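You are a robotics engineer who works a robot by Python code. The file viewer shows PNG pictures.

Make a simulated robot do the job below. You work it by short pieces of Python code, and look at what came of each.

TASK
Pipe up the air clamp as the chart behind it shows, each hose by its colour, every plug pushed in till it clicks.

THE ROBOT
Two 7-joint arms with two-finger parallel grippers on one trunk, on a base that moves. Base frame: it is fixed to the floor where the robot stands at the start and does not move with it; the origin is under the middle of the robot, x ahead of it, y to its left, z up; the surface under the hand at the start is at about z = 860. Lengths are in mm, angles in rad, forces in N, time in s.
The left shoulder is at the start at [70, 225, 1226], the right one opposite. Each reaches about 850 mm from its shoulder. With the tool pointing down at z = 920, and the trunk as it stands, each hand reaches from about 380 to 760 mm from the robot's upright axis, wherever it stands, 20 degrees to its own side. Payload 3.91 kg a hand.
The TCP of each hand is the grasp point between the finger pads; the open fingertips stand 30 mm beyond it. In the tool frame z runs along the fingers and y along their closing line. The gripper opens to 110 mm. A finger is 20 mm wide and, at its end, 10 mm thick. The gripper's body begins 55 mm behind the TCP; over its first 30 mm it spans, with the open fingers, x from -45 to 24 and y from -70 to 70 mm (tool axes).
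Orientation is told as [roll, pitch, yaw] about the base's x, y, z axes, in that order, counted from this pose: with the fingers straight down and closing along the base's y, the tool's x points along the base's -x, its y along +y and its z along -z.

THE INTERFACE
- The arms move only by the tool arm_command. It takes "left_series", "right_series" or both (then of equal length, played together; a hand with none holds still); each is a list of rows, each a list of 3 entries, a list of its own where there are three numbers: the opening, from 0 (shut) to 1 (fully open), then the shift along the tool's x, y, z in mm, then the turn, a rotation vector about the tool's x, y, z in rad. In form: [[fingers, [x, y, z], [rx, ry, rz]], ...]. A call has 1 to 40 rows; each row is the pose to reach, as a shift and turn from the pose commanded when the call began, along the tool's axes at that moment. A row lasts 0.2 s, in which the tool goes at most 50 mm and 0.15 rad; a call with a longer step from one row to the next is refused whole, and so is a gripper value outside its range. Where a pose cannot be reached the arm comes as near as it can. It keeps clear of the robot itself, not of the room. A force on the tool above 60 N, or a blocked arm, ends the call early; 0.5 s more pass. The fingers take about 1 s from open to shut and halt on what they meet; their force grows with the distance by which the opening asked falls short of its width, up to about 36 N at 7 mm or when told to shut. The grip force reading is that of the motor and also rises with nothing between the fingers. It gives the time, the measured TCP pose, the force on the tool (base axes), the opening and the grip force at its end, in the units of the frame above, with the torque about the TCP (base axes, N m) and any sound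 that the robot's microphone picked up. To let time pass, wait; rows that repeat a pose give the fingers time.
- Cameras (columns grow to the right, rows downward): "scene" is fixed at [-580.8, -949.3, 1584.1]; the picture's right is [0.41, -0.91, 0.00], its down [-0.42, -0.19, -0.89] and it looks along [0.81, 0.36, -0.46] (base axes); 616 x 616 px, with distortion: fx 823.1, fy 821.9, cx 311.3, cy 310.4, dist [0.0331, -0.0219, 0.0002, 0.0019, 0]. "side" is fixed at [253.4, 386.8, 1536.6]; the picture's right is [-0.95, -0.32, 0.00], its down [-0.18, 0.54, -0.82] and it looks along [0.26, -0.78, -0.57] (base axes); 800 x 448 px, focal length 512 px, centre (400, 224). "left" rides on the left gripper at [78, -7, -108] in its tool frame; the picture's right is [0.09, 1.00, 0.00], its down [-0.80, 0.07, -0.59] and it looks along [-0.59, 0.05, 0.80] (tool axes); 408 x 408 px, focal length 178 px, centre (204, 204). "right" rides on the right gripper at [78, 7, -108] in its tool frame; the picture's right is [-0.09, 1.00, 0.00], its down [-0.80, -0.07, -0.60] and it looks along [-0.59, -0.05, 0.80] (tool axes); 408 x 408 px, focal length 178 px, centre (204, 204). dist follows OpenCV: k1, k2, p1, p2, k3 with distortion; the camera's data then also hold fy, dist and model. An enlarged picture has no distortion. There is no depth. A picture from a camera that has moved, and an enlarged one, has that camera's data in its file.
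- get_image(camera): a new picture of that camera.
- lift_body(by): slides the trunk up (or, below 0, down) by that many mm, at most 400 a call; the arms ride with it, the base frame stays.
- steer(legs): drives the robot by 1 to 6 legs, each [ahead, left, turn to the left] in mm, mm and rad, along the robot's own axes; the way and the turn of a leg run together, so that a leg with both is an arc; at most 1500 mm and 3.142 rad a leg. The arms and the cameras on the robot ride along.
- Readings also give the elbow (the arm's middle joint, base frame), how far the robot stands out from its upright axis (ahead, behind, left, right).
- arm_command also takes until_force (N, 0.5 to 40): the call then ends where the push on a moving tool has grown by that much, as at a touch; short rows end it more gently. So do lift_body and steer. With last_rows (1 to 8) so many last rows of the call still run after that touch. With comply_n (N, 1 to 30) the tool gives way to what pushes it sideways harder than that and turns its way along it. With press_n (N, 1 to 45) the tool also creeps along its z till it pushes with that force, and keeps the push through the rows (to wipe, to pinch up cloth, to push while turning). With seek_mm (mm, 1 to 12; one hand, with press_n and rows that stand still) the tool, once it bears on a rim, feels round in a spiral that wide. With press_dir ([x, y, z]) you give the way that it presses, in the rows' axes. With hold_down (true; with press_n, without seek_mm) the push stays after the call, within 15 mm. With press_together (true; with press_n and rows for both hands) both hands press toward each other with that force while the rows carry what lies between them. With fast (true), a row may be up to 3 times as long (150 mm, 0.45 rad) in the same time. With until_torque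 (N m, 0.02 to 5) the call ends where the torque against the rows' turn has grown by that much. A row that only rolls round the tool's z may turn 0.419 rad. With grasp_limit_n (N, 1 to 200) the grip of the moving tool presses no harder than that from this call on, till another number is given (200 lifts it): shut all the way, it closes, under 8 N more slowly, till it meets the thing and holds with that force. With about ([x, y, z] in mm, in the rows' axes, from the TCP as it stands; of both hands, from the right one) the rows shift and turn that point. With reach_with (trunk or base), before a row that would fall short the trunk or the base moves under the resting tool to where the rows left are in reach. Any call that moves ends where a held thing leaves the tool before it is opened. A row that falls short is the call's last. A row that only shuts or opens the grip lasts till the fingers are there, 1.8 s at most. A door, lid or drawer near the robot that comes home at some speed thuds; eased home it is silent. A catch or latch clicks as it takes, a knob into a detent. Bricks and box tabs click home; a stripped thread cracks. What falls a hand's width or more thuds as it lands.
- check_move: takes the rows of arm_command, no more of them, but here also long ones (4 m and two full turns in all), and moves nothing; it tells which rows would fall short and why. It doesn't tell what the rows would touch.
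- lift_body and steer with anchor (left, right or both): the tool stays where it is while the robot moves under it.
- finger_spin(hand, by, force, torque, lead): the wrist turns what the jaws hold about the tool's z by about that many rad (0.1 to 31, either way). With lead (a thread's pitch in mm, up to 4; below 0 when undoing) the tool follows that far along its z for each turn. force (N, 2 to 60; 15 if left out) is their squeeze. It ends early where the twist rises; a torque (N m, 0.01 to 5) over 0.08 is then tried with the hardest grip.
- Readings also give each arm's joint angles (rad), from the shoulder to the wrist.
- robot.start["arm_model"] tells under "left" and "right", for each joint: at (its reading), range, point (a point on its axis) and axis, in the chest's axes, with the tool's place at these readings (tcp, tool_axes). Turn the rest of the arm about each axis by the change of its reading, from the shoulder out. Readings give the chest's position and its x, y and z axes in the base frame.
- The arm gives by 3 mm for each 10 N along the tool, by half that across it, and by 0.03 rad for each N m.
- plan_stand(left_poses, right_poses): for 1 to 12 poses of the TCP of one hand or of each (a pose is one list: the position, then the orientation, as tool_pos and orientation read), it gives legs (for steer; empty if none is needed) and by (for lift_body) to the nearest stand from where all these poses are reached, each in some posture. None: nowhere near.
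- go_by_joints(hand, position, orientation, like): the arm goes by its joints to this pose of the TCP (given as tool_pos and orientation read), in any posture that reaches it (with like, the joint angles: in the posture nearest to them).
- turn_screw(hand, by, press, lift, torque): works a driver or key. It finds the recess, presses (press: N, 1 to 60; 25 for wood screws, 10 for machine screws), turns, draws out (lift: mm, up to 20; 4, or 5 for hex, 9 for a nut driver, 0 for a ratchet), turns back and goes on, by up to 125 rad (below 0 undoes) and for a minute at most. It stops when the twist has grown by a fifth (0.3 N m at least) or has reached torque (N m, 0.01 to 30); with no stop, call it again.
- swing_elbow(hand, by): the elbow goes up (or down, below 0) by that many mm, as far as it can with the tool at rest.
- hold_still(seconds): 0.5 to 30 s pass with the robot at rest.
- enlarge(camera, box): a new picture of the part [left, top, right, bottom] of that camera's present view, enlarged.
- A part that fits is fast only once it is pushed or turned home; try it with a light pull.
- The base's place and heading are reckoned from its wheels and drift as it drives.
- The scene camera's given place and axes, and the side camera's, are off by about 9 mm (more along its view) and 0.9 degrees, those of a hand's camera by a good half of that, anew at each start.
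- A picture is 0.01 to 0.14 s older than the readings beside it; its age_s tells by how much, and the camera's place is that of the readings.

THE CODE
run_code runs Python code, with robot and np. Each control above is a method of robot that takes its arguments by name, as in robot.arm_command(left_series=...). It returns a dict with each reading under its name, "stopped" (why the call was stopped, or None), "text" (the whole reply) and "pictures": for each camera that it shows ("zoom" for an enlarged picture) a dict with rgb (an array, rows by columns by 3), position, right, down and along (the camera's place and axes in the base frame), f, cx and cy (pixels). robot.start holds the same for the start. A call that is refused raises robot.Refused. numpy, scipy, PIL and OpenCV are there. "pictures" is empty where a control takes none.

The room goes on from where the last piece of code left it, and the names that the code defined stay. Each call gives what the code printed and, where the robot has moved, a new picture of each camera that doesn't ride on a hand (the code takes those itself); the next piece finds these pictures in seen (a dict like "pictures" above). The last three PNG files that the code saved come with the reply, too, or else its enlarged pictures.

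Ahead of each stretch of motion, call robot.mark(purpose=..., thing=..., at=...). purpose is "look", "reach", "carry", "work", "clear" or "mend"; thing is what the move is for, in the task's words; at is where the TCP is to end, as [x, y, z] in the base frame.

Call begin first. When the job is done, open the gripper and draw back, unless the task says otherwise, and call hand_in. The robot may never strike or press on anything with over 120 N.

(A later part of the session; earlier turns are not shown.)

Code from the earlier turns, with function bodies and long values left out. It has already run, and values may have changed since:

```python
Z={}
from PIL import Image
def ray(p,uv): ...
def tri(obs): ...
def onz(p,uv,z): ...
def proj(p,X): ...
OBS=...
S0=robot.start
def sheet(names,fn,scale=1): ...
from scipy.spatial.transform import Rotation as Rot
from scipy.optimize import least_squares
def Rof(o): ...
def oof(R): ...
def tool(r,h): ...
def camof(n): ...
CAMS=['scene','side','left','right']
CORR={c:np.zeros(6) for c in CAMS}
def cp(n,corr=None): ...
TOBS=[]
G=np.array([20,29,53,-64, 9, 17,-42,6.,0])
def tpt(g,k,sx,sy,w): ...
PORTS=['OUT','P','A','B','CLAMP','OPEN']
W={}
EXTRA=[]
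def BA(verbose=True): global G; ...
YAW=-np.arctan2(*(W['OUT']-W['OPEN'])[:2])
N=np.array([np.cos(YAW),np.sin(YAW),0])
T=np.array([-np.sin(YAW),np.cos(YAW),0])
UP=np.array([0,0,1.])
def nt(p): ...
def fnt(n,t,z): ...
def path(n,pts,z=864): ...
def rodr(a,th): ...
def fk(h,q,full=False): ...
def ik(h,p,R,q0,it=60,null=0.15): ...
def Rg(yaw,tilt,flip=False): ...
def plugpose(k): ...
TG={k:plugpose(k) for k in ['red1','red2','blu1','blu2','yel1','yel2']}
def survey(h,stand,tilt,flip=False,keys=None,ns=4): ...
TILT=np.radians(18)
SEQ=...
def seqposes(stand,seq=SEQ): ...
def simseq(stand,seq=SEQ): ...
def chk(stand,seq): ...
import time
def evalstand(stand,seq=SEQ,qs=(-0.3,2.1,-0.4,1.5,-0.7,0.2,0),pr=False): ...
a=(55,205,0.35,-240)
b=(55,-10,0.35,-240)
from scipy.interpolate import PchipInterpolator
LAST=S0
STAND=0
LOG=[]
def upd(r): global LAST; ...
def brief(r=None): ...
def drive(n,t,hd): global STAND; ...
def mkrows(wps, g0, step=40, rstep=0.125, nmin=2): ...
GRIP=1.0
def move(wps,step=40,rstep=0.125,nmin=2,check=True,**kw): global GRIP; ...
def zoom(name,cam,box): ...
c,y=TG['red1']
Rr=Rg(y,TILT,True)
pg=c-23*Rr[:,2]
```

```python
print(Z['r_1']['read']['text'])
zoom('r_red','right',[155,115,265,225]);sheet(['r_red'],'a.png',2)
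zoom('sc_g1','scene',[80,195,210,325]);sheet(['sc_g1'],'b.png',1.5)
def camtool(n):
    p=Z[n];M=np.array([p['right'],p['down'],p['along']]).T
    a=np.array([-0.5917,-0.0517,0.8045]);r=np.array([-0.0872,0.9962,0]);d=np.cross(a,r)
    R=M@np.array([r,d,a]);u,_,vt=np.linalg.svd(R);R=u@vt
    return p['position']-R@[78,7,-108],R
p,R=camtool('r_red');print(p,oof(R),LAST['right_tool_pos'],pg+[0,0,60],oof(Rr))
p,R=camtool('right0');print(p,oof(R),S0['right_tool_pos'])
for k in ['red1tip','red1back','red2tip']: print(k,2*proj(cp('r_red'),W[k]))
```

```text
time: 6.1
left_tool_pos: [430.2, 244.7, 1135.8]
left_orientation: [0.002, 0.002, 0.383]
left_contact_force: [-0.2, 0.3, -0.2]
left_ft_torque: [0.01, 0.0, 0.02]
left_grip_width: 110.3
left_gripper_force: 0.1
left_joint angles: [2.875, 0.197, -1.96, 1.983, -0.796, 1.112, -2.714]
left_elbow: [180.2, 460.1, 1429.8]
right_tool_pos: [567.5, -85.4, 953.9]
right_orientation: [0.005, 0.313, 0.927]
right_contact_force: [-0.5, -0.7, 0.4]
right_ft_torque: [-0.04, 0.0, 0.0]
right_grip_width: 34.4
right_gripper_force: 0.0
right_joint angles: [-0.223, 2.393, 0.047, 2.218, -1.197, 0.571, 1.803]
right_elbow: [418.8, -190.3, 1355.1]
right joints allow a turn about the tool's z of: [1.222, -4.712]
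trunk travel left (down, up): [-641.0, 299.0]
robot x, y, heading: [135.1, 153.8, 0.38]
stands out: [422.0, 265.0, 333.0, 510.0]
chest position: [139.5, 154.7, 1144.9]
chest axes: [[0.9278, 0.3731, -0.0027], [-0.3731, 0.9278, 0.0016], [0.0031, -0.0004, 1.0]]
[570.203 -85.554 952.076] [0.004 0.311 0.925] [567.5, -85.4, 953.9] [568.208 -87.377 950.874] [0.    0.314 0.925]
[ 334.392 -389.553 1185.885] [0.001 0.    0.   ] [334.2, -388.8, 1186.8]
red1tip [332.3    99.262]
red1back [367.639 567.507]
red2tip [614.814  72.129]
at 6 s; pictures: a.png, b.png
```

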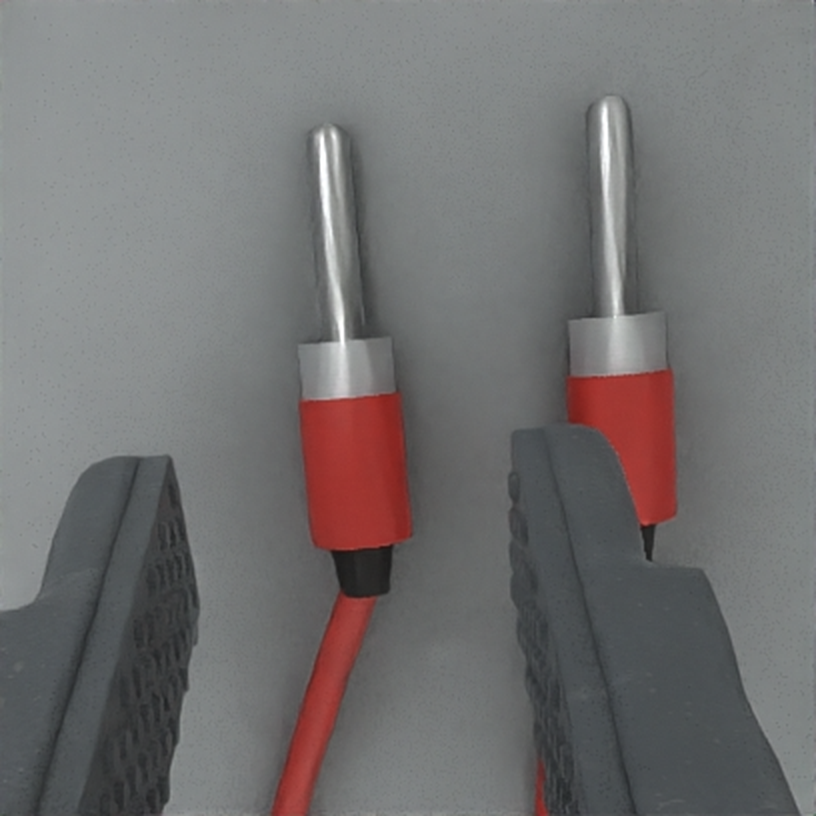

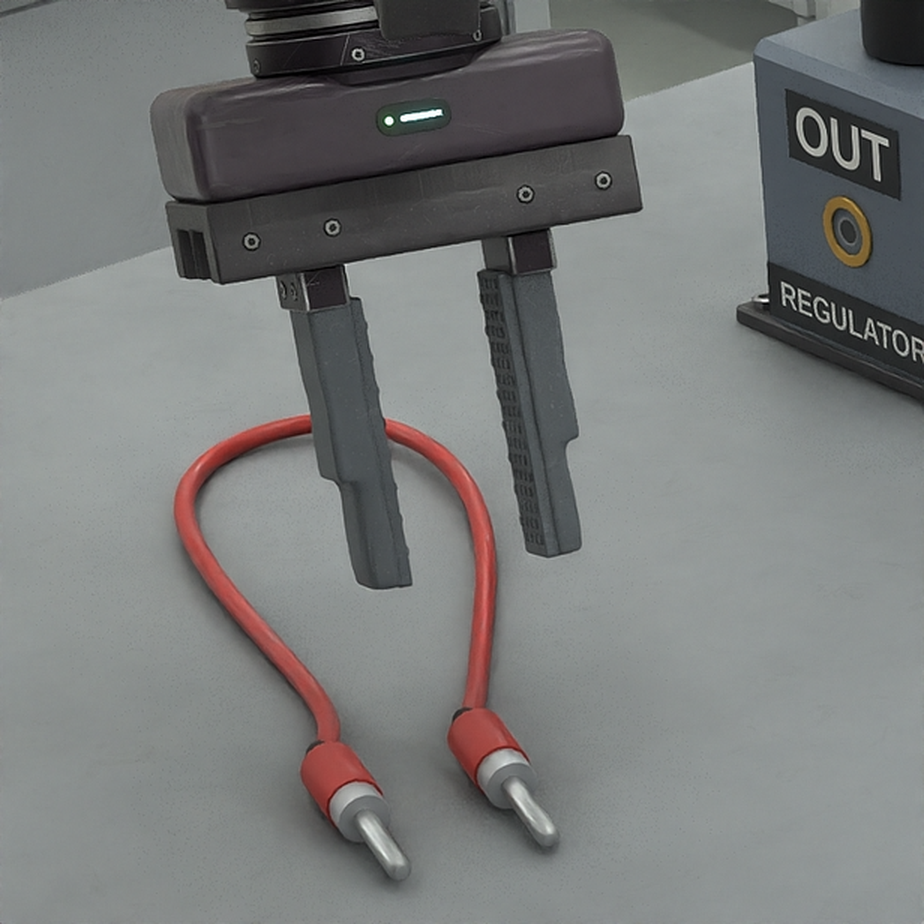

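```python
zoom('l_1','left',[0,0,408,408])
for n,h in [('left0','left'),('l_1','left'),('right0','right'),('r_1','right'),('r_red','right')]:
    r=Z[n]['read'];p,R,w=tool(r,h);c=Z[n]
    Pf,Rf=fk(h,r[h+'_joint angles']);Ca=np.array(r['chest axes']).T;Pf=Ca@Pf+r['chest position']
    print(n,'cam',R.T@(c['position']-p),'fk-tcp',Pf-p,R.T@(Pf-p),'fk ori',oof(Ca@Rf),r[h+'_orientation'])
for l in LOG: print([x for x in l.split('\n') if x.startswith(('right_tool','left_tool','chest pos','robot x'))])
```

```text
left0 cam [  79.384   -6.762 -108.793] fk-tcp [-2.632  1.619  1.085] [ 2.633  1.619 -1.084] fk ori [-0.002 -0.003 -0.001] [0.002, -0.001, -0.001]
l_1 cam [  78.878   -6.902 -109.056] fk-tcp [-2.834  0.948  0.808] [ 2.276  1.94  -0.799] fk ori [ 0.001 -0.     0.383] [0.002, 0.002, 0.383]
right0 cam [  77.907    6.207 -107.016] fk-tcp [-3.889  2.102  0.933] [ 3.89   2.103 -0.927] fk ori [-0.001 -0.001  0.   ] [0.001, 0.001, 0.0]
r_1 cam [  76.193    4.901 -106.596] fk-tcp [-1.142  1.111  0.868] [ 0.074  1.585 -0.88 ] fk ori [0.001 0.31  0.924] [0.005, 0.313, 0.927]
r_red cam [  76.193    4.901 -106.596] fk-tcp [-1.142  1.111  0.868] [ 0.074  1.585 -0.88 ] fk ori [0.001 0.31  0.924] [0.005, 0.313, 0.927]
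['left_tool_pos: [305.4, -27.6, 1135.4]', 'right_tool_pos: [332.6, -387.6, 1107.4]', 'robot x, y, heading: [0.9, -0.3, 0.006]', 'chest position: [3.0, -1.1, 1144.9]']
['left_tool_pos: [429.9, 245.0, 1135.9]', 'right_tool_pos: [589.8, -81.6, 1106.3]', 'robot x, y, heading: [135.1, 153.9, 0.38]', 'chest position: [138.2, 154.0, 1144.5]']
['left_tool_pos: [430.2, 244.7, 1135.8]', 'right_tool_pos: [567.5, -85.4, 953.9]', 'robot x, y, heading: [135.1, 153.8, 0.38]', 'chest position: [139.5, 154.7, 1144.9]']
at 6 s; pictures: 067_zoom.png
```

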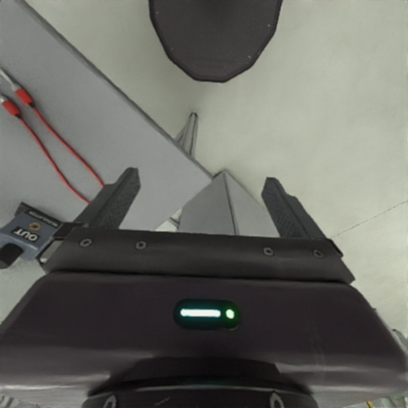

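```python
from scipy.sparse import lil_matrix
def nomcam(h):
    s=1 if h=='right' else -1
    a=np.array([-0.5917,-0.0517*s,0.8045]);r=np.array([-0.0872*s,0.9962,0]);d=np.cross(a,r)
    M=np.array([r,d,a]).T;u,_,vt=np.linalg.svd(M);return np.array([78,7.*s,-108]),u@vt
NOM={h:nomcam(h) for h in('left','right')}
def Mof(p):
    if '_M' not in p:
        u,_,vt=np.linalg.svd(np.array([p['right'],p['down'],p['along']]).T);p['_M']=u@vt
    return p['_M']
def camtool(n):
    t,Mn=NOM[camof(n)];R=Mof(Z[n])@Mn.T;return Z[n]['position']-R@t,R
REST={};RC={};SC={0:np.zeros(3)}
def rid(n,h): 
    k=(h,Z[n]['read']['time'])
    if k not in REST:
        m=[a for a in Z if camof(a)==h and Z[a]['read']['time']==k[1]][0]
        p,R=camtool(m);r=Z[m]['read']
        REST[k]=dict(p=p,R=R,stand=Z[m]['stand'],b=np.r_[r['robot x, y, heading'][:2],0],w=r[h+'_grip_width'],tcp=np.array(r[h+'_tool_pos']))
    return k
def truetool(k,rc=None,sc=None):
    e=REST[k];c=(RC if rc is None else rc).get(k,np.zeros(6));s_=SC if sc is None else sc
    s=s_.get(e['stand'],s_[max(s_)]);Rz=rodr([0,0,1],s[2])
    return Rz@(e['p']-e['b'])+e['b']+[s[0],s[1],0]+c[:3],Rot.from_rotvec(c[3:]).as_matrix()@Rz@e['R']
def cp(n,corr=None,rc=None,sc=None,intool=False):
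    p=Z[n];h=camof(n);c=(corr or CORR)[h]
    if h in NOM:
        P,R=(np.zeros(3),np.eye(3)) if intool else truetool(rid(n,h),rc,sc);M=R@NOM[h][1];pos=P+R@NOM[h][0]
    else: M=Mof(p);pos=p['position']
    M2=M@Rot.from_rotvec(c[3:]).as_matrix()
    q=dict(f=p['f'],cx=p['cx'],cy=p['cy']);q['position']=pos+M@c[:3];q['right'],q['down'],q['along']=M2.T
    return q
def BA(verbose=True):
    global G
    names=list(OBS)
    pics=sorted(set(a for o in OBS.values() for a,_ in o)|set(t[0] for t in TOBS))
    rests=sorted(set(rid(n,camof(n)) for n in pics if camof(n) in NOM)|set(rid(t[0],t[2]) for t in TOBS))
    stands=sorted(set(REST[k]['stand'] for k in rests)-{0})
    i1=33+6*len(rests);i2=i1+3*len(stands)
    x0=np.concatenate([np.concatenate([CORR[c] for c in CAMS]),G]+[RC.get(k,np.zeros(6)) for k in rests]+[SC.get(s,np.zeros(3)) for s in stands]+[W[k] if k in W else tri([(cp(a),uv) for a,uv in OBS[k]])[0] for k in names])
    def unp(x):
        sc=dict(zip(stands,x[i1:i2].reshape(-1,3)));sc[0]=np.zeros(3)
        return {c:x[6*i:6*i+6] for i,c in enumerate(CAMS)},x[24:33],dict(zip(rests,x[33:i1].reshape(-1,6))),sc,dict(zip(names,x[i2:].reshape(-1,3)))
    def res(x,lab=False):
        corr,g,rc,sc,X=unp(x)
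        P={n:cp(n,corr,rc,sc) for n in pics};TT={k:truetool(k,rc,sc) for k in rests};r=[];L=[]
        for k in names:
            for a,uv in OBS[k]:
                d=np.linalg.norm(W.get(k,X[k])-Z[a]['position'])
                s=np.hypot(1.0,P[a]['f']/d*(0.7 if ('tip' in k or 'back' in k) else 0.15))
                e=(proj(P[a],X[k])-uv);r.append(e/s);L.append((k,a,e,s))
        for t in TOBS:
            k=rid(t[0],t[2]);p,R=TT[k]
            e=proj(P[t[0]],p+R@tpt(g,t[3],t[4],t[5],REST[k]['w']))-t[6];r.append(e/t[7]);L.append((t[3],t[0],e,t[7]))
        for c in CAMS:
            s=1 if c in('scene','side') else .6
            r.append(corr[c]/np.array([7*s,7*s,14*s,.012*s,.012*s,.012*s]))
        for k in rests: r.append(rc[k]/np.array([1,1,1,.003,.003,.003]))
        prev=0
        for s in stands: r.append((sc[s]-sc[prev])/np.array([4,4,.01]));prev=s
        z=np.array([X[k][2] for k in PORTS]);r.append((z-z.mean())/0.3)
        z=np.array([X[k][2] for k in names if '_s' in k]);r.append((z-z.mean())/0.5)
        r.append(np.array([g[8]/0.7]))
        for k,p,s in EXTRA: r.append((X[k]-p)/s)
        if lab: return L
        return np.concatenate(r)
    s=least_squares(res,x0,loss='soft_l1',x_scale='jac',max_nfev=12);x=s.x
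    corr,G,rc,sc,X=unp(x);CORR.update(corr);RC.update(rc);SC.update(sc);W.update(X)
    sd=np.sqrt(np.diag(np.linalg.inv(s.jac.T@s.jac)))
    if verbose:
        print('cost',s.cost);print(CORR['scene'],CORR['right']);print(G);print(SC)
        for k in rests[-4:]: print(k,RC[k],'tcpread-camderived',REST[k]['tcp']-REST[k]['p'])
        for i,k in enumerate(names):
            if k in PORTS or verbose==2: print(k,nt(W[k]),sd[i2+3*i:i2+3+3*i].round(1))
        for k,a,e,sg in res(x,True):
            if np.abs(e).max()>2*sg: print('res',k,a,e.round(1))
A2=lambda u,v,s=2:np.array([u,v])/s
OBS['red1tip'].append(('r_red',A2(328,123)));OBS['red1back'].append(('r_red',A2(364,594)));OBS['red2tip'].append(('r_red',A2(609,95)))
for sx,sy,uv in [(1,-1,(171,457)),(-1,-1,(199,612)),(1,1,(512,431)),(-1,1,(512,590))]: TOBS.append(('r_red',None,'right','tip',sx,sy,A2(*uv),3))
def addscrews(n,pts,s):
    for (k,sy),uv in zip([('s2',1),('s1',1),('s1',-1),('s2',-1)],pts):
        if uv is not None: TOBS.append((n,None,'right',k,1,sy,A2(*uv,s),1.0))
addscrews('sc_g1',[(252,241.5),(333,227.5),(526,194),(603.5,180.5)],1.5)
for k,sx,sy,uv,s in [('tip',1,1,(412,585),3),('tip',1,-1,(547,556),3),('tip',-1,-1,(527,551),3),('fb',-1,1,(284,290),2),('fb',1,1,(296,294),2)]: TOBS.append(('sc_g1',None,'right',k,sx,sy,A2(*uv,1.5),s))
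t0=time.time();BA(2);print(time.time()-t0)
```

```text
cost 17.703331728427635
[-3.172  8.258 18.16  -0.007 -0.005 -0.008] [ 1.052 -3.747 12.607  0.002  0.004 -0.005]
[ 23.856  25.302  46.1   -64.303   9.78   16.325 -48.46    5.589   1.017]
{0: array([0., 0., 0.]), 1: array([-1.747, -0.051, -0.004])}
('left', 0.0) [ 0.898 -0.344 -0.255  0.001  0.    -0.001] tcpread-camderived [ 1.564 -0.312 -0.668]
('right', 0.0) [-0.558  0.316  0.749 -0.001  0.001  0.002] tcpread-camderived [-0.192  0.753  0.915]
('right', 6.1) [-0.101 -0.004 -0.293  0.     0.    -0.   ] tcpread-camderived [-2.703  0.154  1.824]
OUT [802.5 236.3 909.4] [3.2 2.2 1.5]
P [802.8 -50.2 909.4] [2.5 1.8 1.5]
A [ 802.7 -115.7  909.5] [2.4 1.8 1.5]
B [ 802.8 -180.9  909.5] [2.4 1.8 1.5]
CLAMP [ 803.2 -446.7  909.4] [2.3 2.4 1.5]
OPEN [ 803.2 -547.   909.5] [2.4 2.7 1.5]
red1tip [548.6  52.7 863.6] [1.9 1.4 1.5]
red2tip [510.6  64.6 864. ] [1.8 1.4 1.4]
yel1tip [ 595.7 -182.   866.7] [1.8 1.4 1.4]
yel2tip [ 557.1 -190.7  865.4] [1.7 1.3 1.4]
blu1tip [ 490.9 -702.   864.6] [2.4 2.7 1.7]
blu2tip [ 451.4 -701.2  867.2] [2.3 2.6 1.7]
yel1back [ 610.3 -247.6  867.8] [1.8 1.5 1.5]
yel2back [ 571.4 -256.3  869.1] [1.8 1.5 1.5]
blu1back [ 491.  -634.8  869.3] [2.2 2.4 1.6]
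blu2back [ 451.5 -633.9  867.5] [2.2 2.4 1.6]
v_s1 [813.9  -1.8 867.4] [2.7 1.9 1.6]
v_s2 [ 813.9 -229.5  867.8] [2.5 2.  1.6]
r_s1 [813.3 294.7 867.8] [3.5 2.3 1.6]
r_s2 [813.7 177.3 867.8] [3.2 2.1 1.6]
c_s1 [ 814.4 -388.1  867.6] [2.4 2.3 1.6]
red1back [569.5 117.2 869.3] [2.1 1.5 1.9]
red2back [531.2 128.9 868.3] [2.3 1.6 2.6]
c_s3 [ 862.6 -387.9  867.7] [2.6 2.6 1.7]
v_s4 [ 862.8 -229.   867.8] [2.8 2.1 1.7]
1.9276788234710693
at 6 s; pictures: none, as the robot has not moved
```

```python
import cv2
from scipy import ndimage as ndi
DIM=dict(rb=7.6,hb=11.0,rc=6.9,lc=8.0,rp=3.0,lp=30.0)
def axv(yaw,pit): return np.array([np.cos(yaw)*np.cos(pit),np.sin(yaw)*np.cos(pit),np.sin(pit)])
def projs(p,X):
    v=X-p['position'];z=v@p['along'];return np.c_[p['cx']+p['f']*(v@p['right'])/z,p['cy']+p['f']*(v@p['down'])/z]
def circ(c,a,r,n=48):
    u=np.cross(a,[0.1,0.2,1]);u/=np.linalg.norm(u);v=np.cross(a,u);t=np.linspace(0,2*np.pi,n,endpoint=False)
    return c+r*(np.outer(np.cos(t),u)+np.outer(np.sin(t),v))
def cmask(rgb,col):
    x=cv2.GaussianBlur(rgb.astype(np.float32),(0,0),0.6);r,g,b=x[...,0],x[...,1],x[...,2];s=(r+g+b)/3+15
    return {'red':(r-g)/s>0.5,'blue':(b-r)/s>0.42,'yellow':((r+g)/2-b)/s>0.5}[col]
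def sdt(m): return np.where(m,0.5-ndi.distance_transform_edt(m),ndi.distance_transform_edt(~m)-0.5)
def bodypts(cam,c,a,rb,hb):
    v=cam['position']-c;al=v@a;u=v-al*a;d=np.linalg.norm(u);u/=d;w=np.cross(a,u);ph=np.arccos(rb/d)
    pt=lambda s,t:c+s*a+rb*(np.cos(t)*u+np.sin(t)*w)
    P=[pt(s,sg*ph) for s in np.linspace(-hb+2,hb-1,10) for sg in(-1,1)]
    P+=[pt(hb,t) for t in np.linspace(-1.1,1.1,10)]
    P+=[pt(-hb,t+(0 if al>-hb else np.pi)) for t in np.linspace(-1.0,1.0,8)]
    return np.array(P)
def fitplug(views,col,c0,yaw0,pit0=0,free=False,zprior=None,pprior=None):
    # views: (picture, centre of the pin's round end or None)
    V=[(cp(n),sdt(cmask(Z[n]['rgb'],col)),tip) for n,tip in views]
    def res(x):
        c=x[:3];a=axv(x[3],x[4]);rb,hb,L=(x[5:8] if free else (DIM['rb'],DIM['hb'],DIM['hb']+DIM['lc']+DIM['lp']-3));r=[]
        for cam,D,tip in V:
            k=np.linalg.norm(cam['position']-c0)/cam['f'];uv=projs(cam,bodypts(cam,c,a,rb,hb))
            r.append(ndi.map_coordinates(D,[uv[:,1]-.5,uv[:,0]-.5],order=1,mode='nearest')*k/0.4)
            if tip is not None: r+= [(proj(cam,c+L*a)-tip)*k/0.4]*6
        if zprior: r.append([(c[2]-zprior)/0.05])
        if pprior is not None: r.append([(x[4]-pprior)/0.005])
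        return np.concatenate(r)
    x=np.r_[c0,yaw0,pit0]
    if free: x=np.r_[x,7.6,11,46]
    xs=np.r_[1,1,1,.02,.02,1,1,1][:len(x)]
    x=least_squares(res,x,loss='soft_l1',x_scale=xs).x
    s=least_squares(res,x,loss='cauchy',x_scale=xs);x=s.x
    print('plug',nt(x[:3]),'yaw %.1f pitch %.1f'%(np.degrees(x[3]-YAW),np.degrees(x[4])),x[5:],'cost %.1f'%s.cost)
    return x[:3],axv(x[3],x[4])
def overlay(n,plugs=(),ports=(),pts=(),s=2,fn=None):
    im=cv2.resize(Z[n]['rgb'],None,fx=s,fy=s,interpolation=cv2.INTER_CUBIC);cam=cp(n);D=DIM
    def poly(X,col,hull=True):
        uv=((projs(cam,X)*s-.5)*16).astype(np.int32)
        cv2.polylines(im,[cv2.convexHull(uv) if hull else uv],True,col,1,cv2.LINE_AA,4)
    for c,a in plugs:
        e=D['hb']+D['lc']+D['lp']
        poly(np.vstack([circ(c-D['hb']*a,a,D['rb']),circ(c+D['hb']*a,a,D['rb'])]),(0,255,0))
        poly(circ(c+(D['hb']+D['lc'])*a,a,D['rc']),(0,255,0))
        poly(np.vstack([circ(c+(D['hb']+D['lc'])*a,a,D['rp']),circ(c+(e-3)*a,a,D['rp']),circ(c+(e-1)*a,a,2.2),circ(c+e*a,a,.5)]),(0,255,0))
    for k in ports:
        for r in (3.5,11.5): poly(circ(W[k],N,r),(255,0,255))
    for X in pts:
        u=proj(cam,X)*s;cv2.drawMarker(im,(int(u[0]),int(u[1])),(255,255,0),cv2.MARKER_CROSS,9,1)
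    if fn: Image.fromarray(im).save(fn)
    return im
PL={}
PL['red1']=fitplug([('sc_red',(443,445)),('sd_red',(444,123.5)),('r_red',A2(329,145))],'red',TG['red1'][0],TG['red1'][1],free=True)
PL['red2']=fitplug([('sc_red',(313,473)),('sd_red',(503,199.5)),('r_red',A2(609.5,117))],'red',TG['red2'][0],TG['red2'][1],free=True)
PL['blu1']=fitplug([('sc_blu',(497,341)),('sd_blu',(446,150))],'blue',TG['blu1'][0],TG['blu1'][1],free=True)
PL['blu2']=fitplug([('sc_blu',(384,431)),('sd_blu',(528,174))],'blue',TG['blu2'][0],TG['blu2'][1],free=True)
overlay('r_red',[PL['red1'],PL['red2']],fn='a.png');overlay('sc_red',[PL['red1'],PL['red2']],s=1.5,fn='b.png');overlay('sc_blu',[PL['blu1'],PL['blu2']],s=1.5,fn='c.png');
```

```text
plug [563.7  99.  867. ] yaw -107.9 pitch -3.9 [ 7.666 10.998 45.953] cost 35.2
plug [524.9 110.  866.9] yaw -107.5 pitch -2.9 [ 7.727  9.883 44.863] cost 62.4
plug [ 491.5 -653.9  867.3] yaw -90.5 pitch -3.8 [ 7.727 11.038 45.682] cost 12.4
plug [ 451.9 -653.   866.5] yaw -90.3 pitch 0.0 [ 7.747 11.059 45.863] cost 11.7
at 6 s; pictures: a.png, b.png, c.png
```

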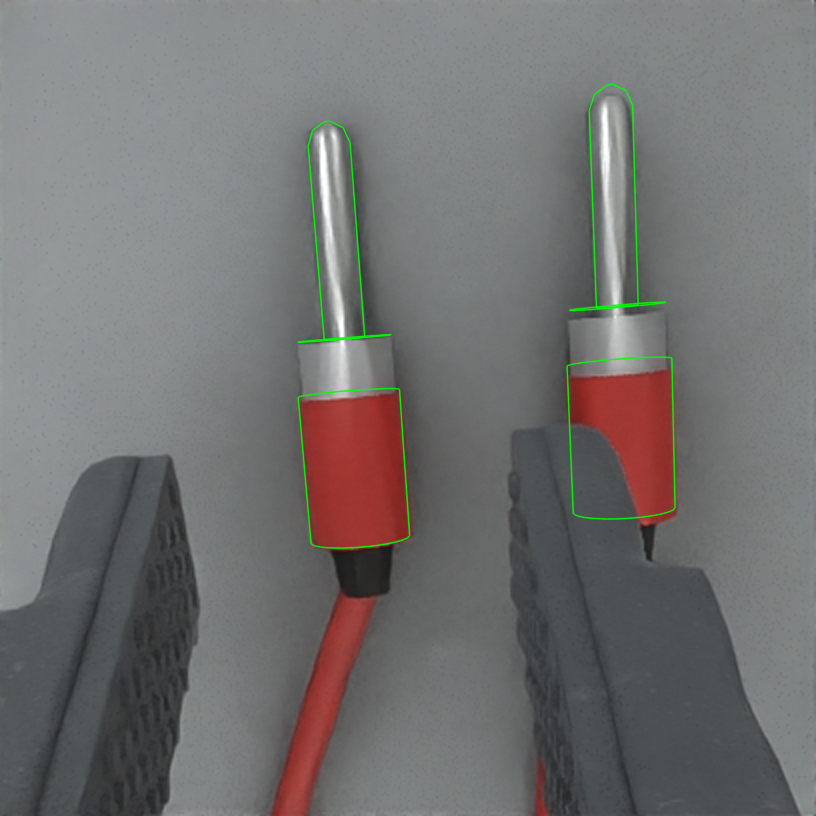

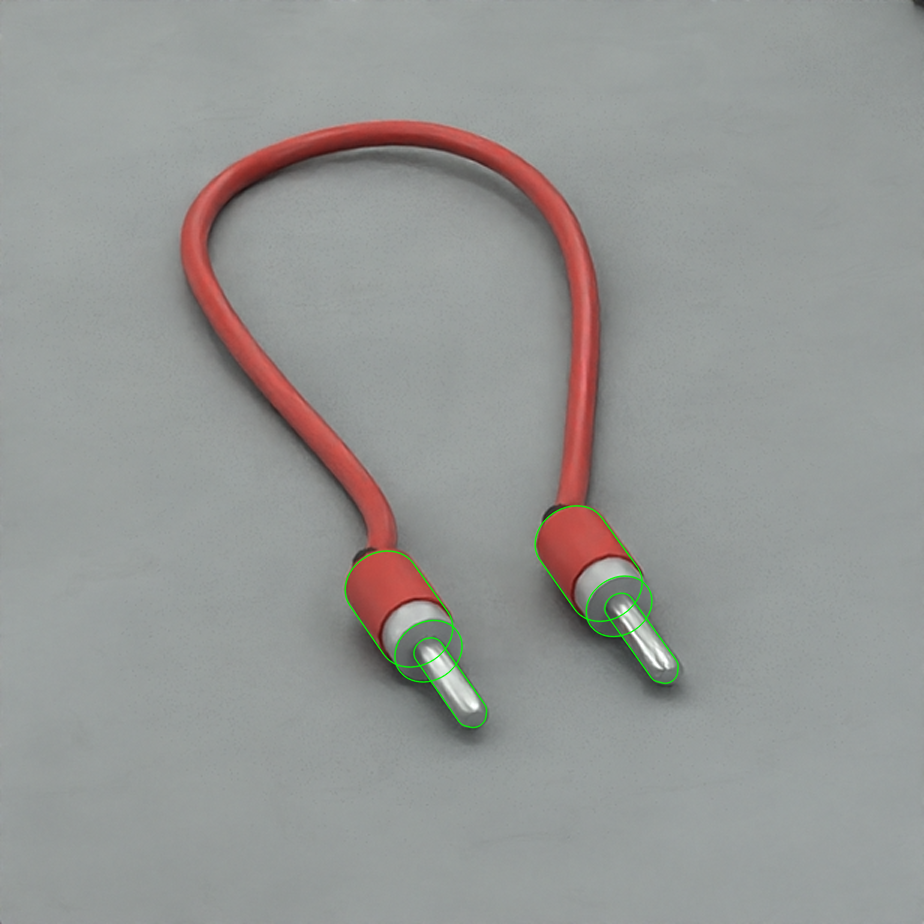

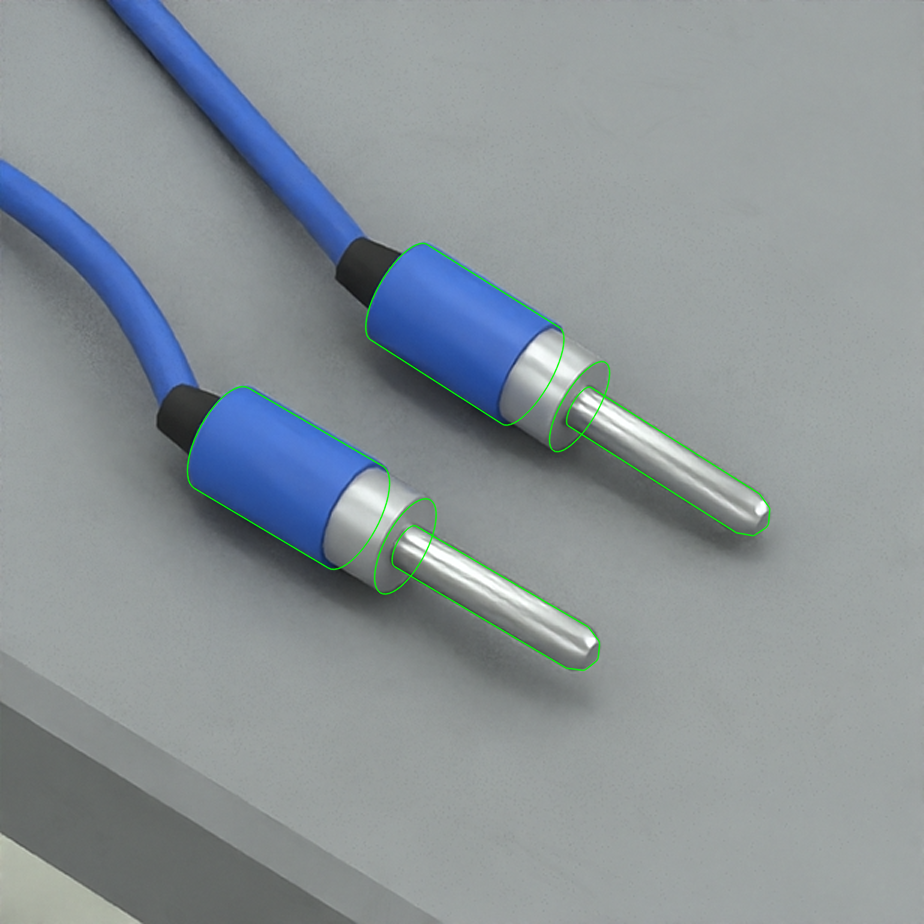

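```python
DIM.update(rb=7.7,lc=7.7)
def cur():
    n='r_t%.1f'%LAST['time']
    if n not in Z: zoom(n,'right',[0,0,408,408])
    return truetool(rid(n,'right'))
def mkrows(wps,g0,step=40,rstep=0.125,nmin=2):
    P,R=cur()
    pts=[np.r_[0,0,0,0,0,0,g0]]
    for p,Rw,g in wps:
        rv=Rot.from_matrix(R.T@Rw).as_rotvec();a=np.linalg.norm(rv)
        if a>1e-6:
            alt=rv-2*np.pi*rv/a
            if np.linalg.norm(alt-pts[-1][3:6])<np.linalg.norm(rv-pts[-1][3:6]): rv=alt
        pts.append(np.r_[R.T@(p-P),rv,g])
    pts=np.array(pts);d=np.diff(pts,axis=0)
    s=np.r_[0,np.cumsum(np.maximum(np.maximum(np.linalg.norm(d[:,:3],axis=1)/step,np.linalg.norm(d[:,3:6],axis=1)/rstep),0.05))]
    B=np.array([N,T,UP])@R
    pts[:,:3]=pts[:,:3]@B.T
    f=PchipInterpolator(s,pts)
    n=max(nmin,int(np.ceil(s[-1]+1.5)))
    while True:
        v=np.minimum(1,np.minimum(np.arange(n)+1,n-np.arange(n))/2.5);u=np.cumsum(v)/v.sum()
        X=f(u*s[-1]);X[:,:3]=X[:,:3]@B;D=np.diff(np.vstack([np.zeros(7),X]),axis=0)
        if np.linalg.norm(D[:,:3],axis=1).max()<49 and np.linalg.norm(D[:,3:6],axis=1).max()<0.148: break
        n+=1
    return [[float(np.clip(x[6],0,1)),x[:3].tolist(),x[3:6].tolist()] for x in X]
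TILT=np.radians(10);ZT=859.7
def grasppose(c,a,flip,tilt=None):
    tilt=TILT if tilt is None else tilt
    R=Rg(np.arctan2(a[1],a[0]),tilt,flip);ztcp=ZT+0.9+10*np.sin(abs(tilt))+30*np.cos(tilt)
    return c-R[:,2]*(ztcp-c[2])/np.cos(tilt),R
def grip(g,**kw):
    global GRIP
    r=upd(robot.arm_command(right_series=[[g,[0,0,0],[0,0,0]]],**kw));GRIP=g;brief(r);return r
def zoomat(name,cam,X,half):
    if cam in NOM:
        cur();base=cp('r_t%.1f'%LAST['time']);u=proj(base,X)
    else:
        n={'scene':'sc_0','side':'sd_0'}[cam];u=proj(cp(n),X)
    Wd,Ht={'scene':(616,616),'side':(800,448)}.get(cam,(408,408))
    u=np.clip(u,[half,half],[Wd-half,Ht-half])
    return zoom(name,cam,[u[0]-half,u[1]-half,u[0]+half,u[1]+half])
for n,c in [('sc_0','scene'),('sd_0','side')]: Z[n]=dict(S0['pictures'][c],stand=0,read=S0)
pg,Rr=grasppose(*PL['red1'],True);print(nt(pg))
move([(pg+[0,0,25],Rr,0.26),(pg,Rr,0.26)],step=12,until_force=4)
P,R=cur();print(nt(P),R.T@(PL['red1'][0]-P))
zoomat('r_a','right',PL['red1'][0]+18*PL['red1'][1],80);overlay('r_a',[PL['red1']],fn='a.png')
zoomat('sc_a','scene',P,52);overlay('sc_a',[PL['red1']],pts=[P+R@tpt(G,k,1,sy,LAST['right_grip_width']) for k in('s1','s2','tip') for sy in(1,-1)],s=1.5,fn='b.png');
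```

```text
[565.1 103.2 891.9]
t 9.0 stop None tcp [563.6 102.9 892.2] [-0.007, 0.179, 0.924] F [ 0.3  0.  -0.3] Tq [0.02, 0.0, 0.01] w 28.5 0.0 q [-0.223, 2.225, -0.084, 2.265, -1.079, 0.314, 1.817]
  > right joints allow a turn about the tool's z of: [1.222, -4.887]
[562.5  99.9 891.4] [-3.877 -1.258 24.159]
at 9 s; pictures: scene, side, a.png, b.png
```

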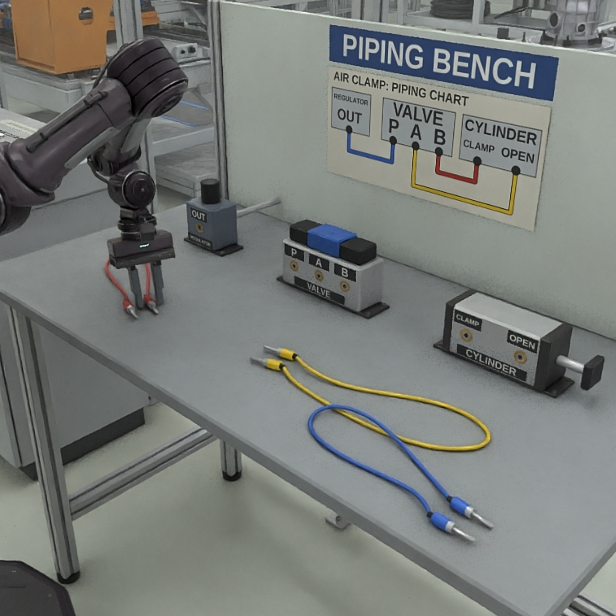

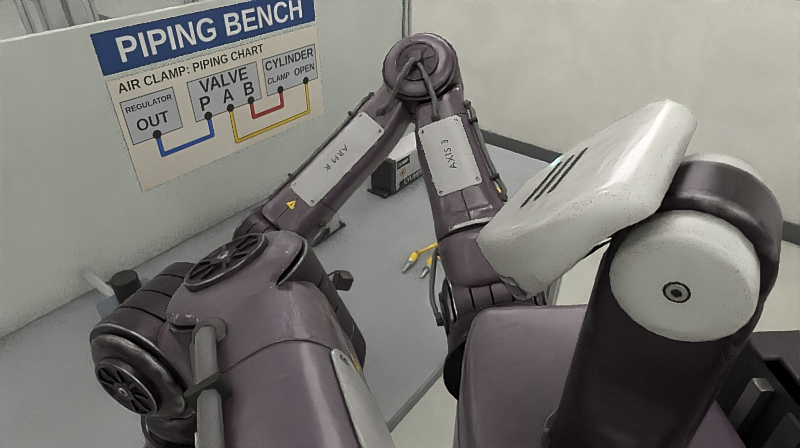

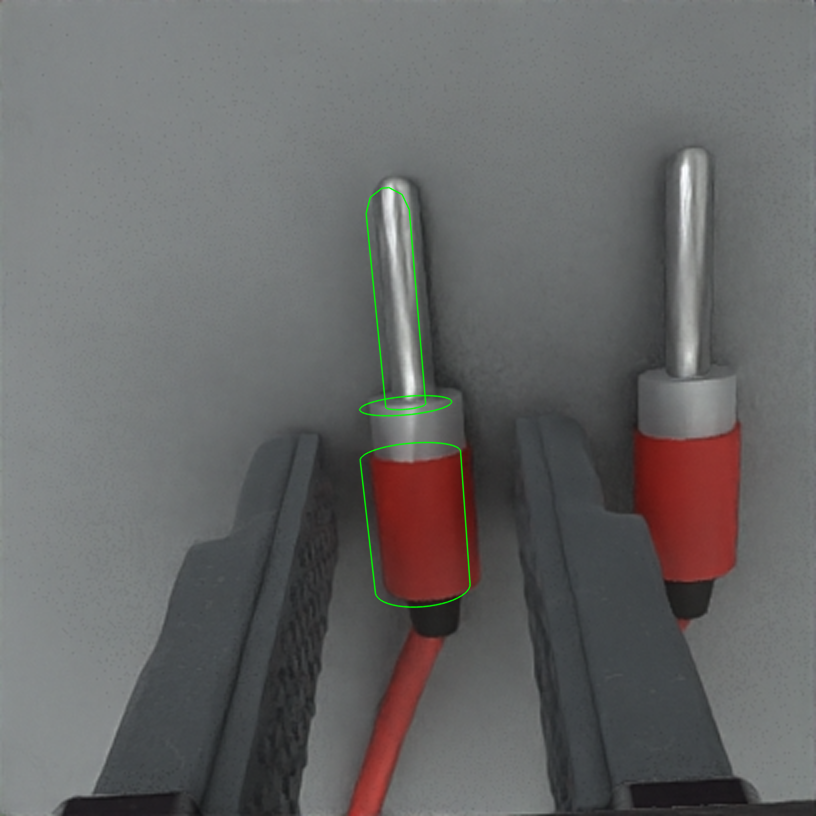

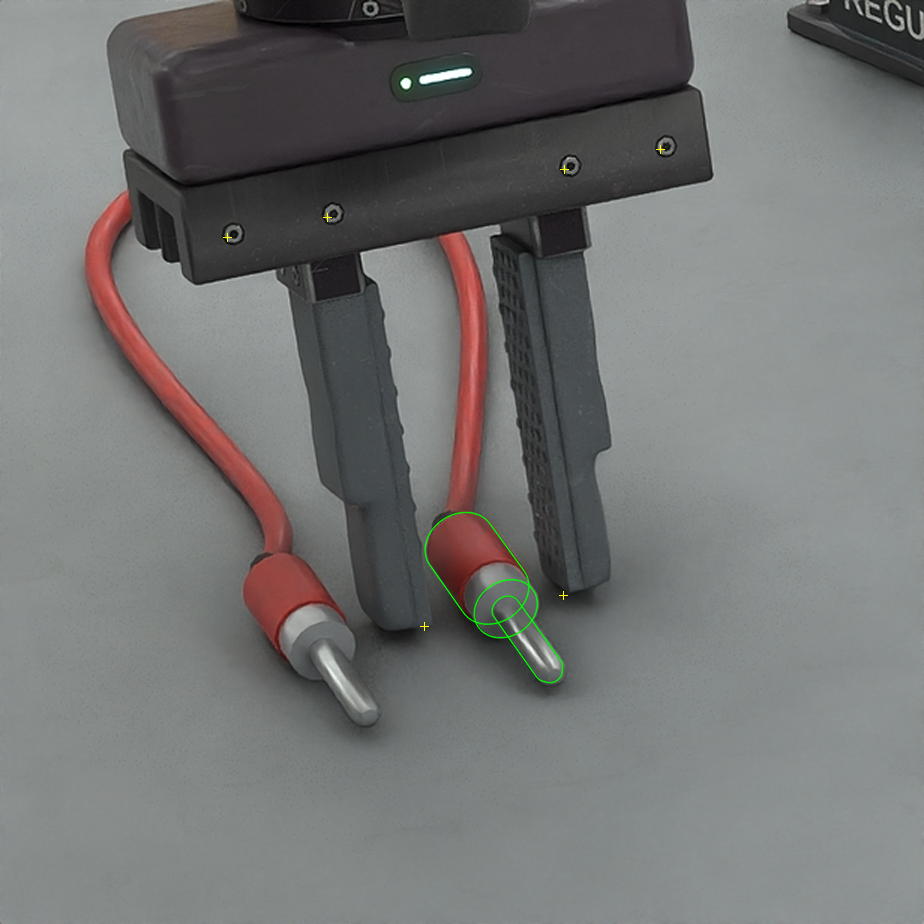

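```python
addscrews('sc_a',[(234,234),(333.5,213.5),(571,165.5),(666.5,146)],1.5)
OBS['red1tip'].append(('r_a',A2(396,179)));OBS['red2tip'].append(('r_a',A2(691,149)))
grip(0)
P,R=cur()
zoomat('r_b','right',PL['red1'][0]+18*PL['red1'][1],80)
zoomat('sc_b','scene',P,52)
BA()
overlay('r_b',[PL['red1']],fn='a.png')
overlay('sc_b',[PL['red1']],s=1.5,fn='b.png');
```

```text
t 9.8 stop None tcp [563.6 102.9 892.2] [-0.005, 0.181, 0.924] F [ 1.   0.5 -0.5] Tq [0.02, 0.0, -0.02] w 14.3 36.3 q [-0.225, 2.225, -0.084, 2.264, -1.079, 0.316, 1.817]
  > right_mean force: [0.01, 0.21, 0.15]
  > right joints allow a turn about the tool's z of: [1.222, -4.887]
cost 18.488757347175838
[-2.706  8.409 17.889 -0.007 -0.005 -0.008] [ 1.075 -3.731 12.594  0.002  0.004 -0.005]
[ 23.855  25.309  46.106 -64.314   9.78   16.356 -48.468   5.592   1.021]
{0: array([0., 0., 0.]), 1: array([-1.064, -0.35 , -0.003])}
('left', 0.0) [ 0.831 -0.319 -0.262  0.001  0.    -0.001] tcpread-camderived [ 1.564 -0.312 -0.668]
('right', 0.0) [-0.57   0.307  0.709 -0.001  0.001  0.003] tcpread-camderived [-0.192  0.753  0.915]
('right', 6.1) [-0.955  0.138 -0.401 -0.     0.    -0.   ] tcpread-camderived [-2.703  0.154  1.824]
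('right', 9.0) [ 0.804 -0.161  0.111  0.     0.     0.   ] tcpread-camderived [-0.705  0.67   0.765]
OUT [802.4 236.5 909.4] [3.  2.1 1.3]
P [802.8 -50.  909.3] [2.4 1.8 1.3]
A [ 802.7 -115.6  909.4] [2.3 1.8 1.3]
B [ 802.8 -180.8  909.4] [2.2 1.8 1.3]
CLAMP [ 803.3 -446.7  909.4] [2.2 2.3 1.3]
OPEN [ 803.4 -547.   909.4] [2.3 2.5 1.3]
at 10 s; pictures: scene, side, a.png, b.png
```

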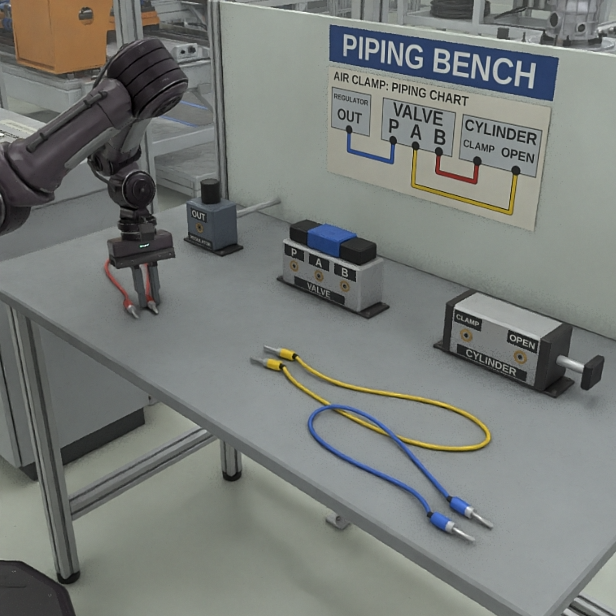

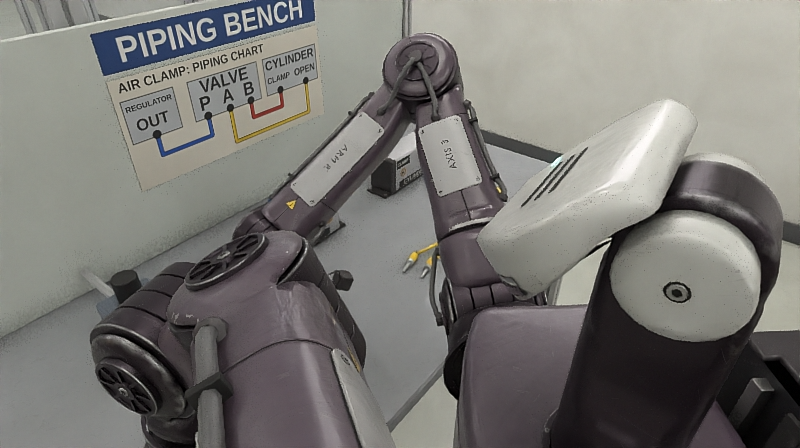

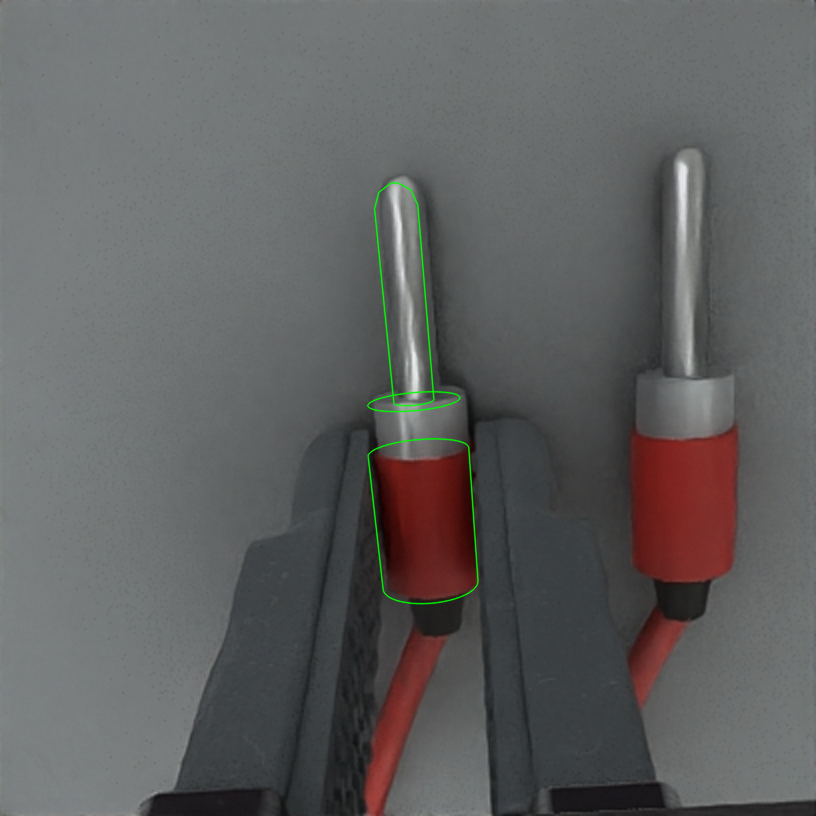

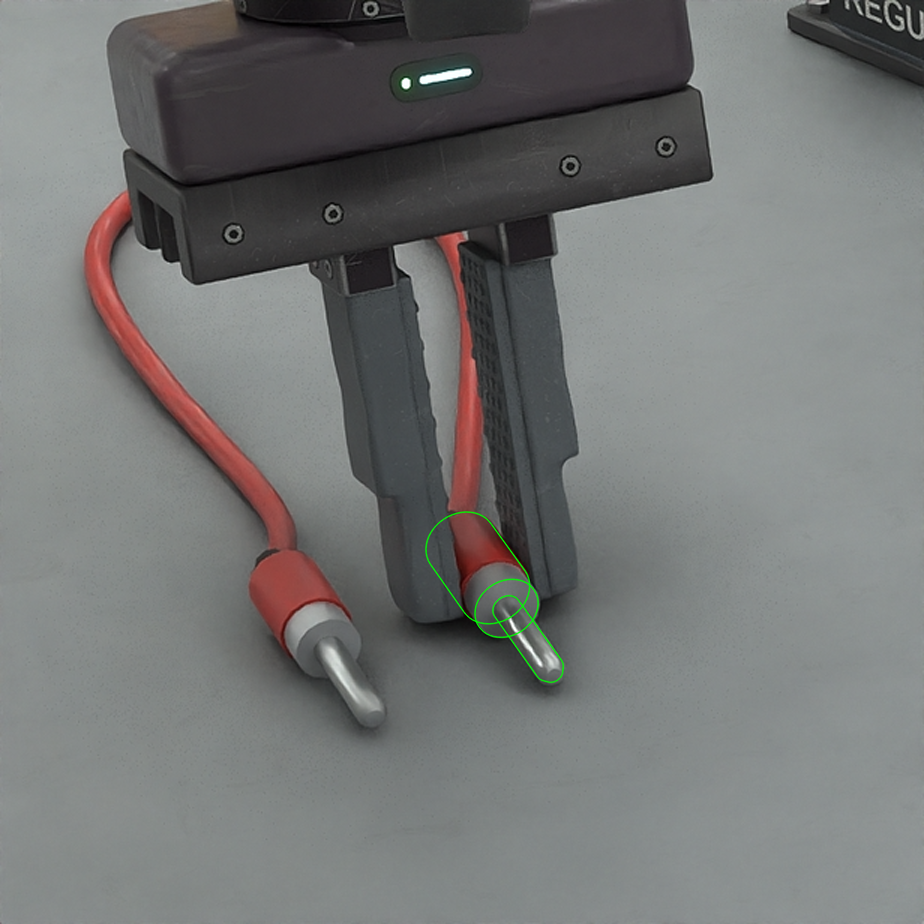

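```python
def rid(n,h): 
    k=(h,Z[n]['read']['time'])
    if k not in REST:
        m=[a for a in Z if camof(a)==h and Z[a]['read']['time']==k[1]][0]
        p,R=camtool(m);r=Z[m]['read'];p2,R2,w=tool(r,h)
        R=R@Rot.from_rotvec(0.5*Rot.from_matrix(R.T@R2).as_rotvec()).as_matrix()
        REST[k]=dict(p=(p+p2)/2,R=R,stand=Z[m]['stand'],b=np.r_[r['robot x, y, heading'][:2],0],w=w,tcp=p2)
    return k
REST.clear()
addscrews('sc_b',[(234,234),(333.5,213.5),(571,165.5),(666.5,146)],1.5)
BA()
def inhand(c,a):
    P,R=cur();ct=R.T@(c-P);at=R.T@a;print('in hand',ct,at,np.degrees(np.arcsin(at[2])));return ct,at
def toolfor(c,yaw,H,pit=0):
    ct,at=H;y=np.array([0,1.,0]);y=y-at*(y@at);y/=np.linalg.norm(y);sg=-np.sign(at[0])
    a=axv(yaw,pit);yw=sg*np.array([-np.sin(yaw),np.cos(yaw),0])
    R=np.array([a,yw,np.cross(a,yw)]).T@np.array([at,y,np.cross(at,y)])
    return c-R@ct,R
ct,at=inhand(*PL['red1']);ct[1]=0;at[1]=0;H=(ct,at/np.linalg.norm(at))
LT=DIM['hb']+DIM['lc']+DIM['lp']
def wp(n,t,z,deg,pit=0): return toolfor(fnt(n,t,z),YAW+np.radians(deg),H,np.radians(pit))
def front(k,gap): return toolfor(W[k]-(LT+gap)*N,YAW,H)
robot.mark(purpose='carry',thing='red hose, first plug, to valve port B',at=front('B',0)[0].tolist())
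move([wp(566,94,900,-104),wp(615,-45,930,-55),wp(700,-168,916,-8),front('B',14)])
def lookport(tag,k):
    P,R=cur();pl=(P+R@H[0],R@H[1])
    zoomat('r_'+tag,'right',pl[0]+35*pl[1],80);overlay('r_'+tag,[pl],[k],fn='a.png')
    zoomat('sc_'+tag,'scene',pl[0]+25*pl[1]+[0,0,40],52)
    overlay('sc_'+tag,[pl],[k],pts=[P+R@tpt(G,'fb',sx,sy,LAST['right_grip_width']) for sx in(1,-1) for sy in(int(np.sign(H[1][0])),)],s=1.5,fn='b.png')
lookport('B1','B')
sheet(['r_t%.1f'%LAST['time']],'c.png',2)
```

```text
cost 17.41163554558532
[-3.637  7.546 18.753 -0.007 -0.005 -0.007] [ 1.099 -3.739 12.699  0.002  0.004 -0.005]
[ 23.812  25.299  46.085 -64.245   9.77   16.309 -48.423   5.585   0.995]
{0: array([0., 0., 0.]), 1: array([-0.306, -0.844, -0.003])}
('right', 0.0) [-0.408  0.272  0.576 -0.001  0.001  0.003] tcpread-camderived [-0.096  0.377  0.458]
('right', 6.1) [-0.559  0.307 -0.833  0.     0.    -0.   ] tcpread-camderived [-1.351  0.077  0.912]
('right', 9.0) [ 0.247 -0.153  0.194  0.     0.    -0.   ] tcpread-camderived [-0.352  0.335  0.383]
('right', 9.8) [ 0.236 -0.197  0.166 -0.    -0.     0.   ] tcpread-camderived [-0.316  0.294  0.398]
OUT [802.  235.9 909.8] [2.9 2.1 1.2]
P [802.3 -50.2 909.8] [2.3 1.8 1.2]
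A [ 802.2 -115.7  909.8] [2.2 1.7 1.2]
B [ 802.3 -180.8  909.9] [2.1 1.8 1.2]
CLAMP [ 802.7 -446.5  909.8] [2.1 2.2 1.2]
OPEN [ 802.7 -546.7  909.8] [2.2 2.4 1.2]
in hand [-3.202  0.026 24.814] [ 0.97  -0.     0.245] 14.17822515325072
t 14.6 stop None tcp [ 739.  -175.3  932.7] [-0.001, 0.248, 2.81] F [ 1.  -0.7  0.9] Tq [0.04, -0.02, -0.05] w 14.3 36.5 q [0.4, 2.227, -1.077, 1.604, -0.717, 0.454, -0.991]
  > right joints allow a turn about the tool's z of: [4.363, -2.967]
at 15 s; pictures: scene, side, a.png, b.png, c.png
```

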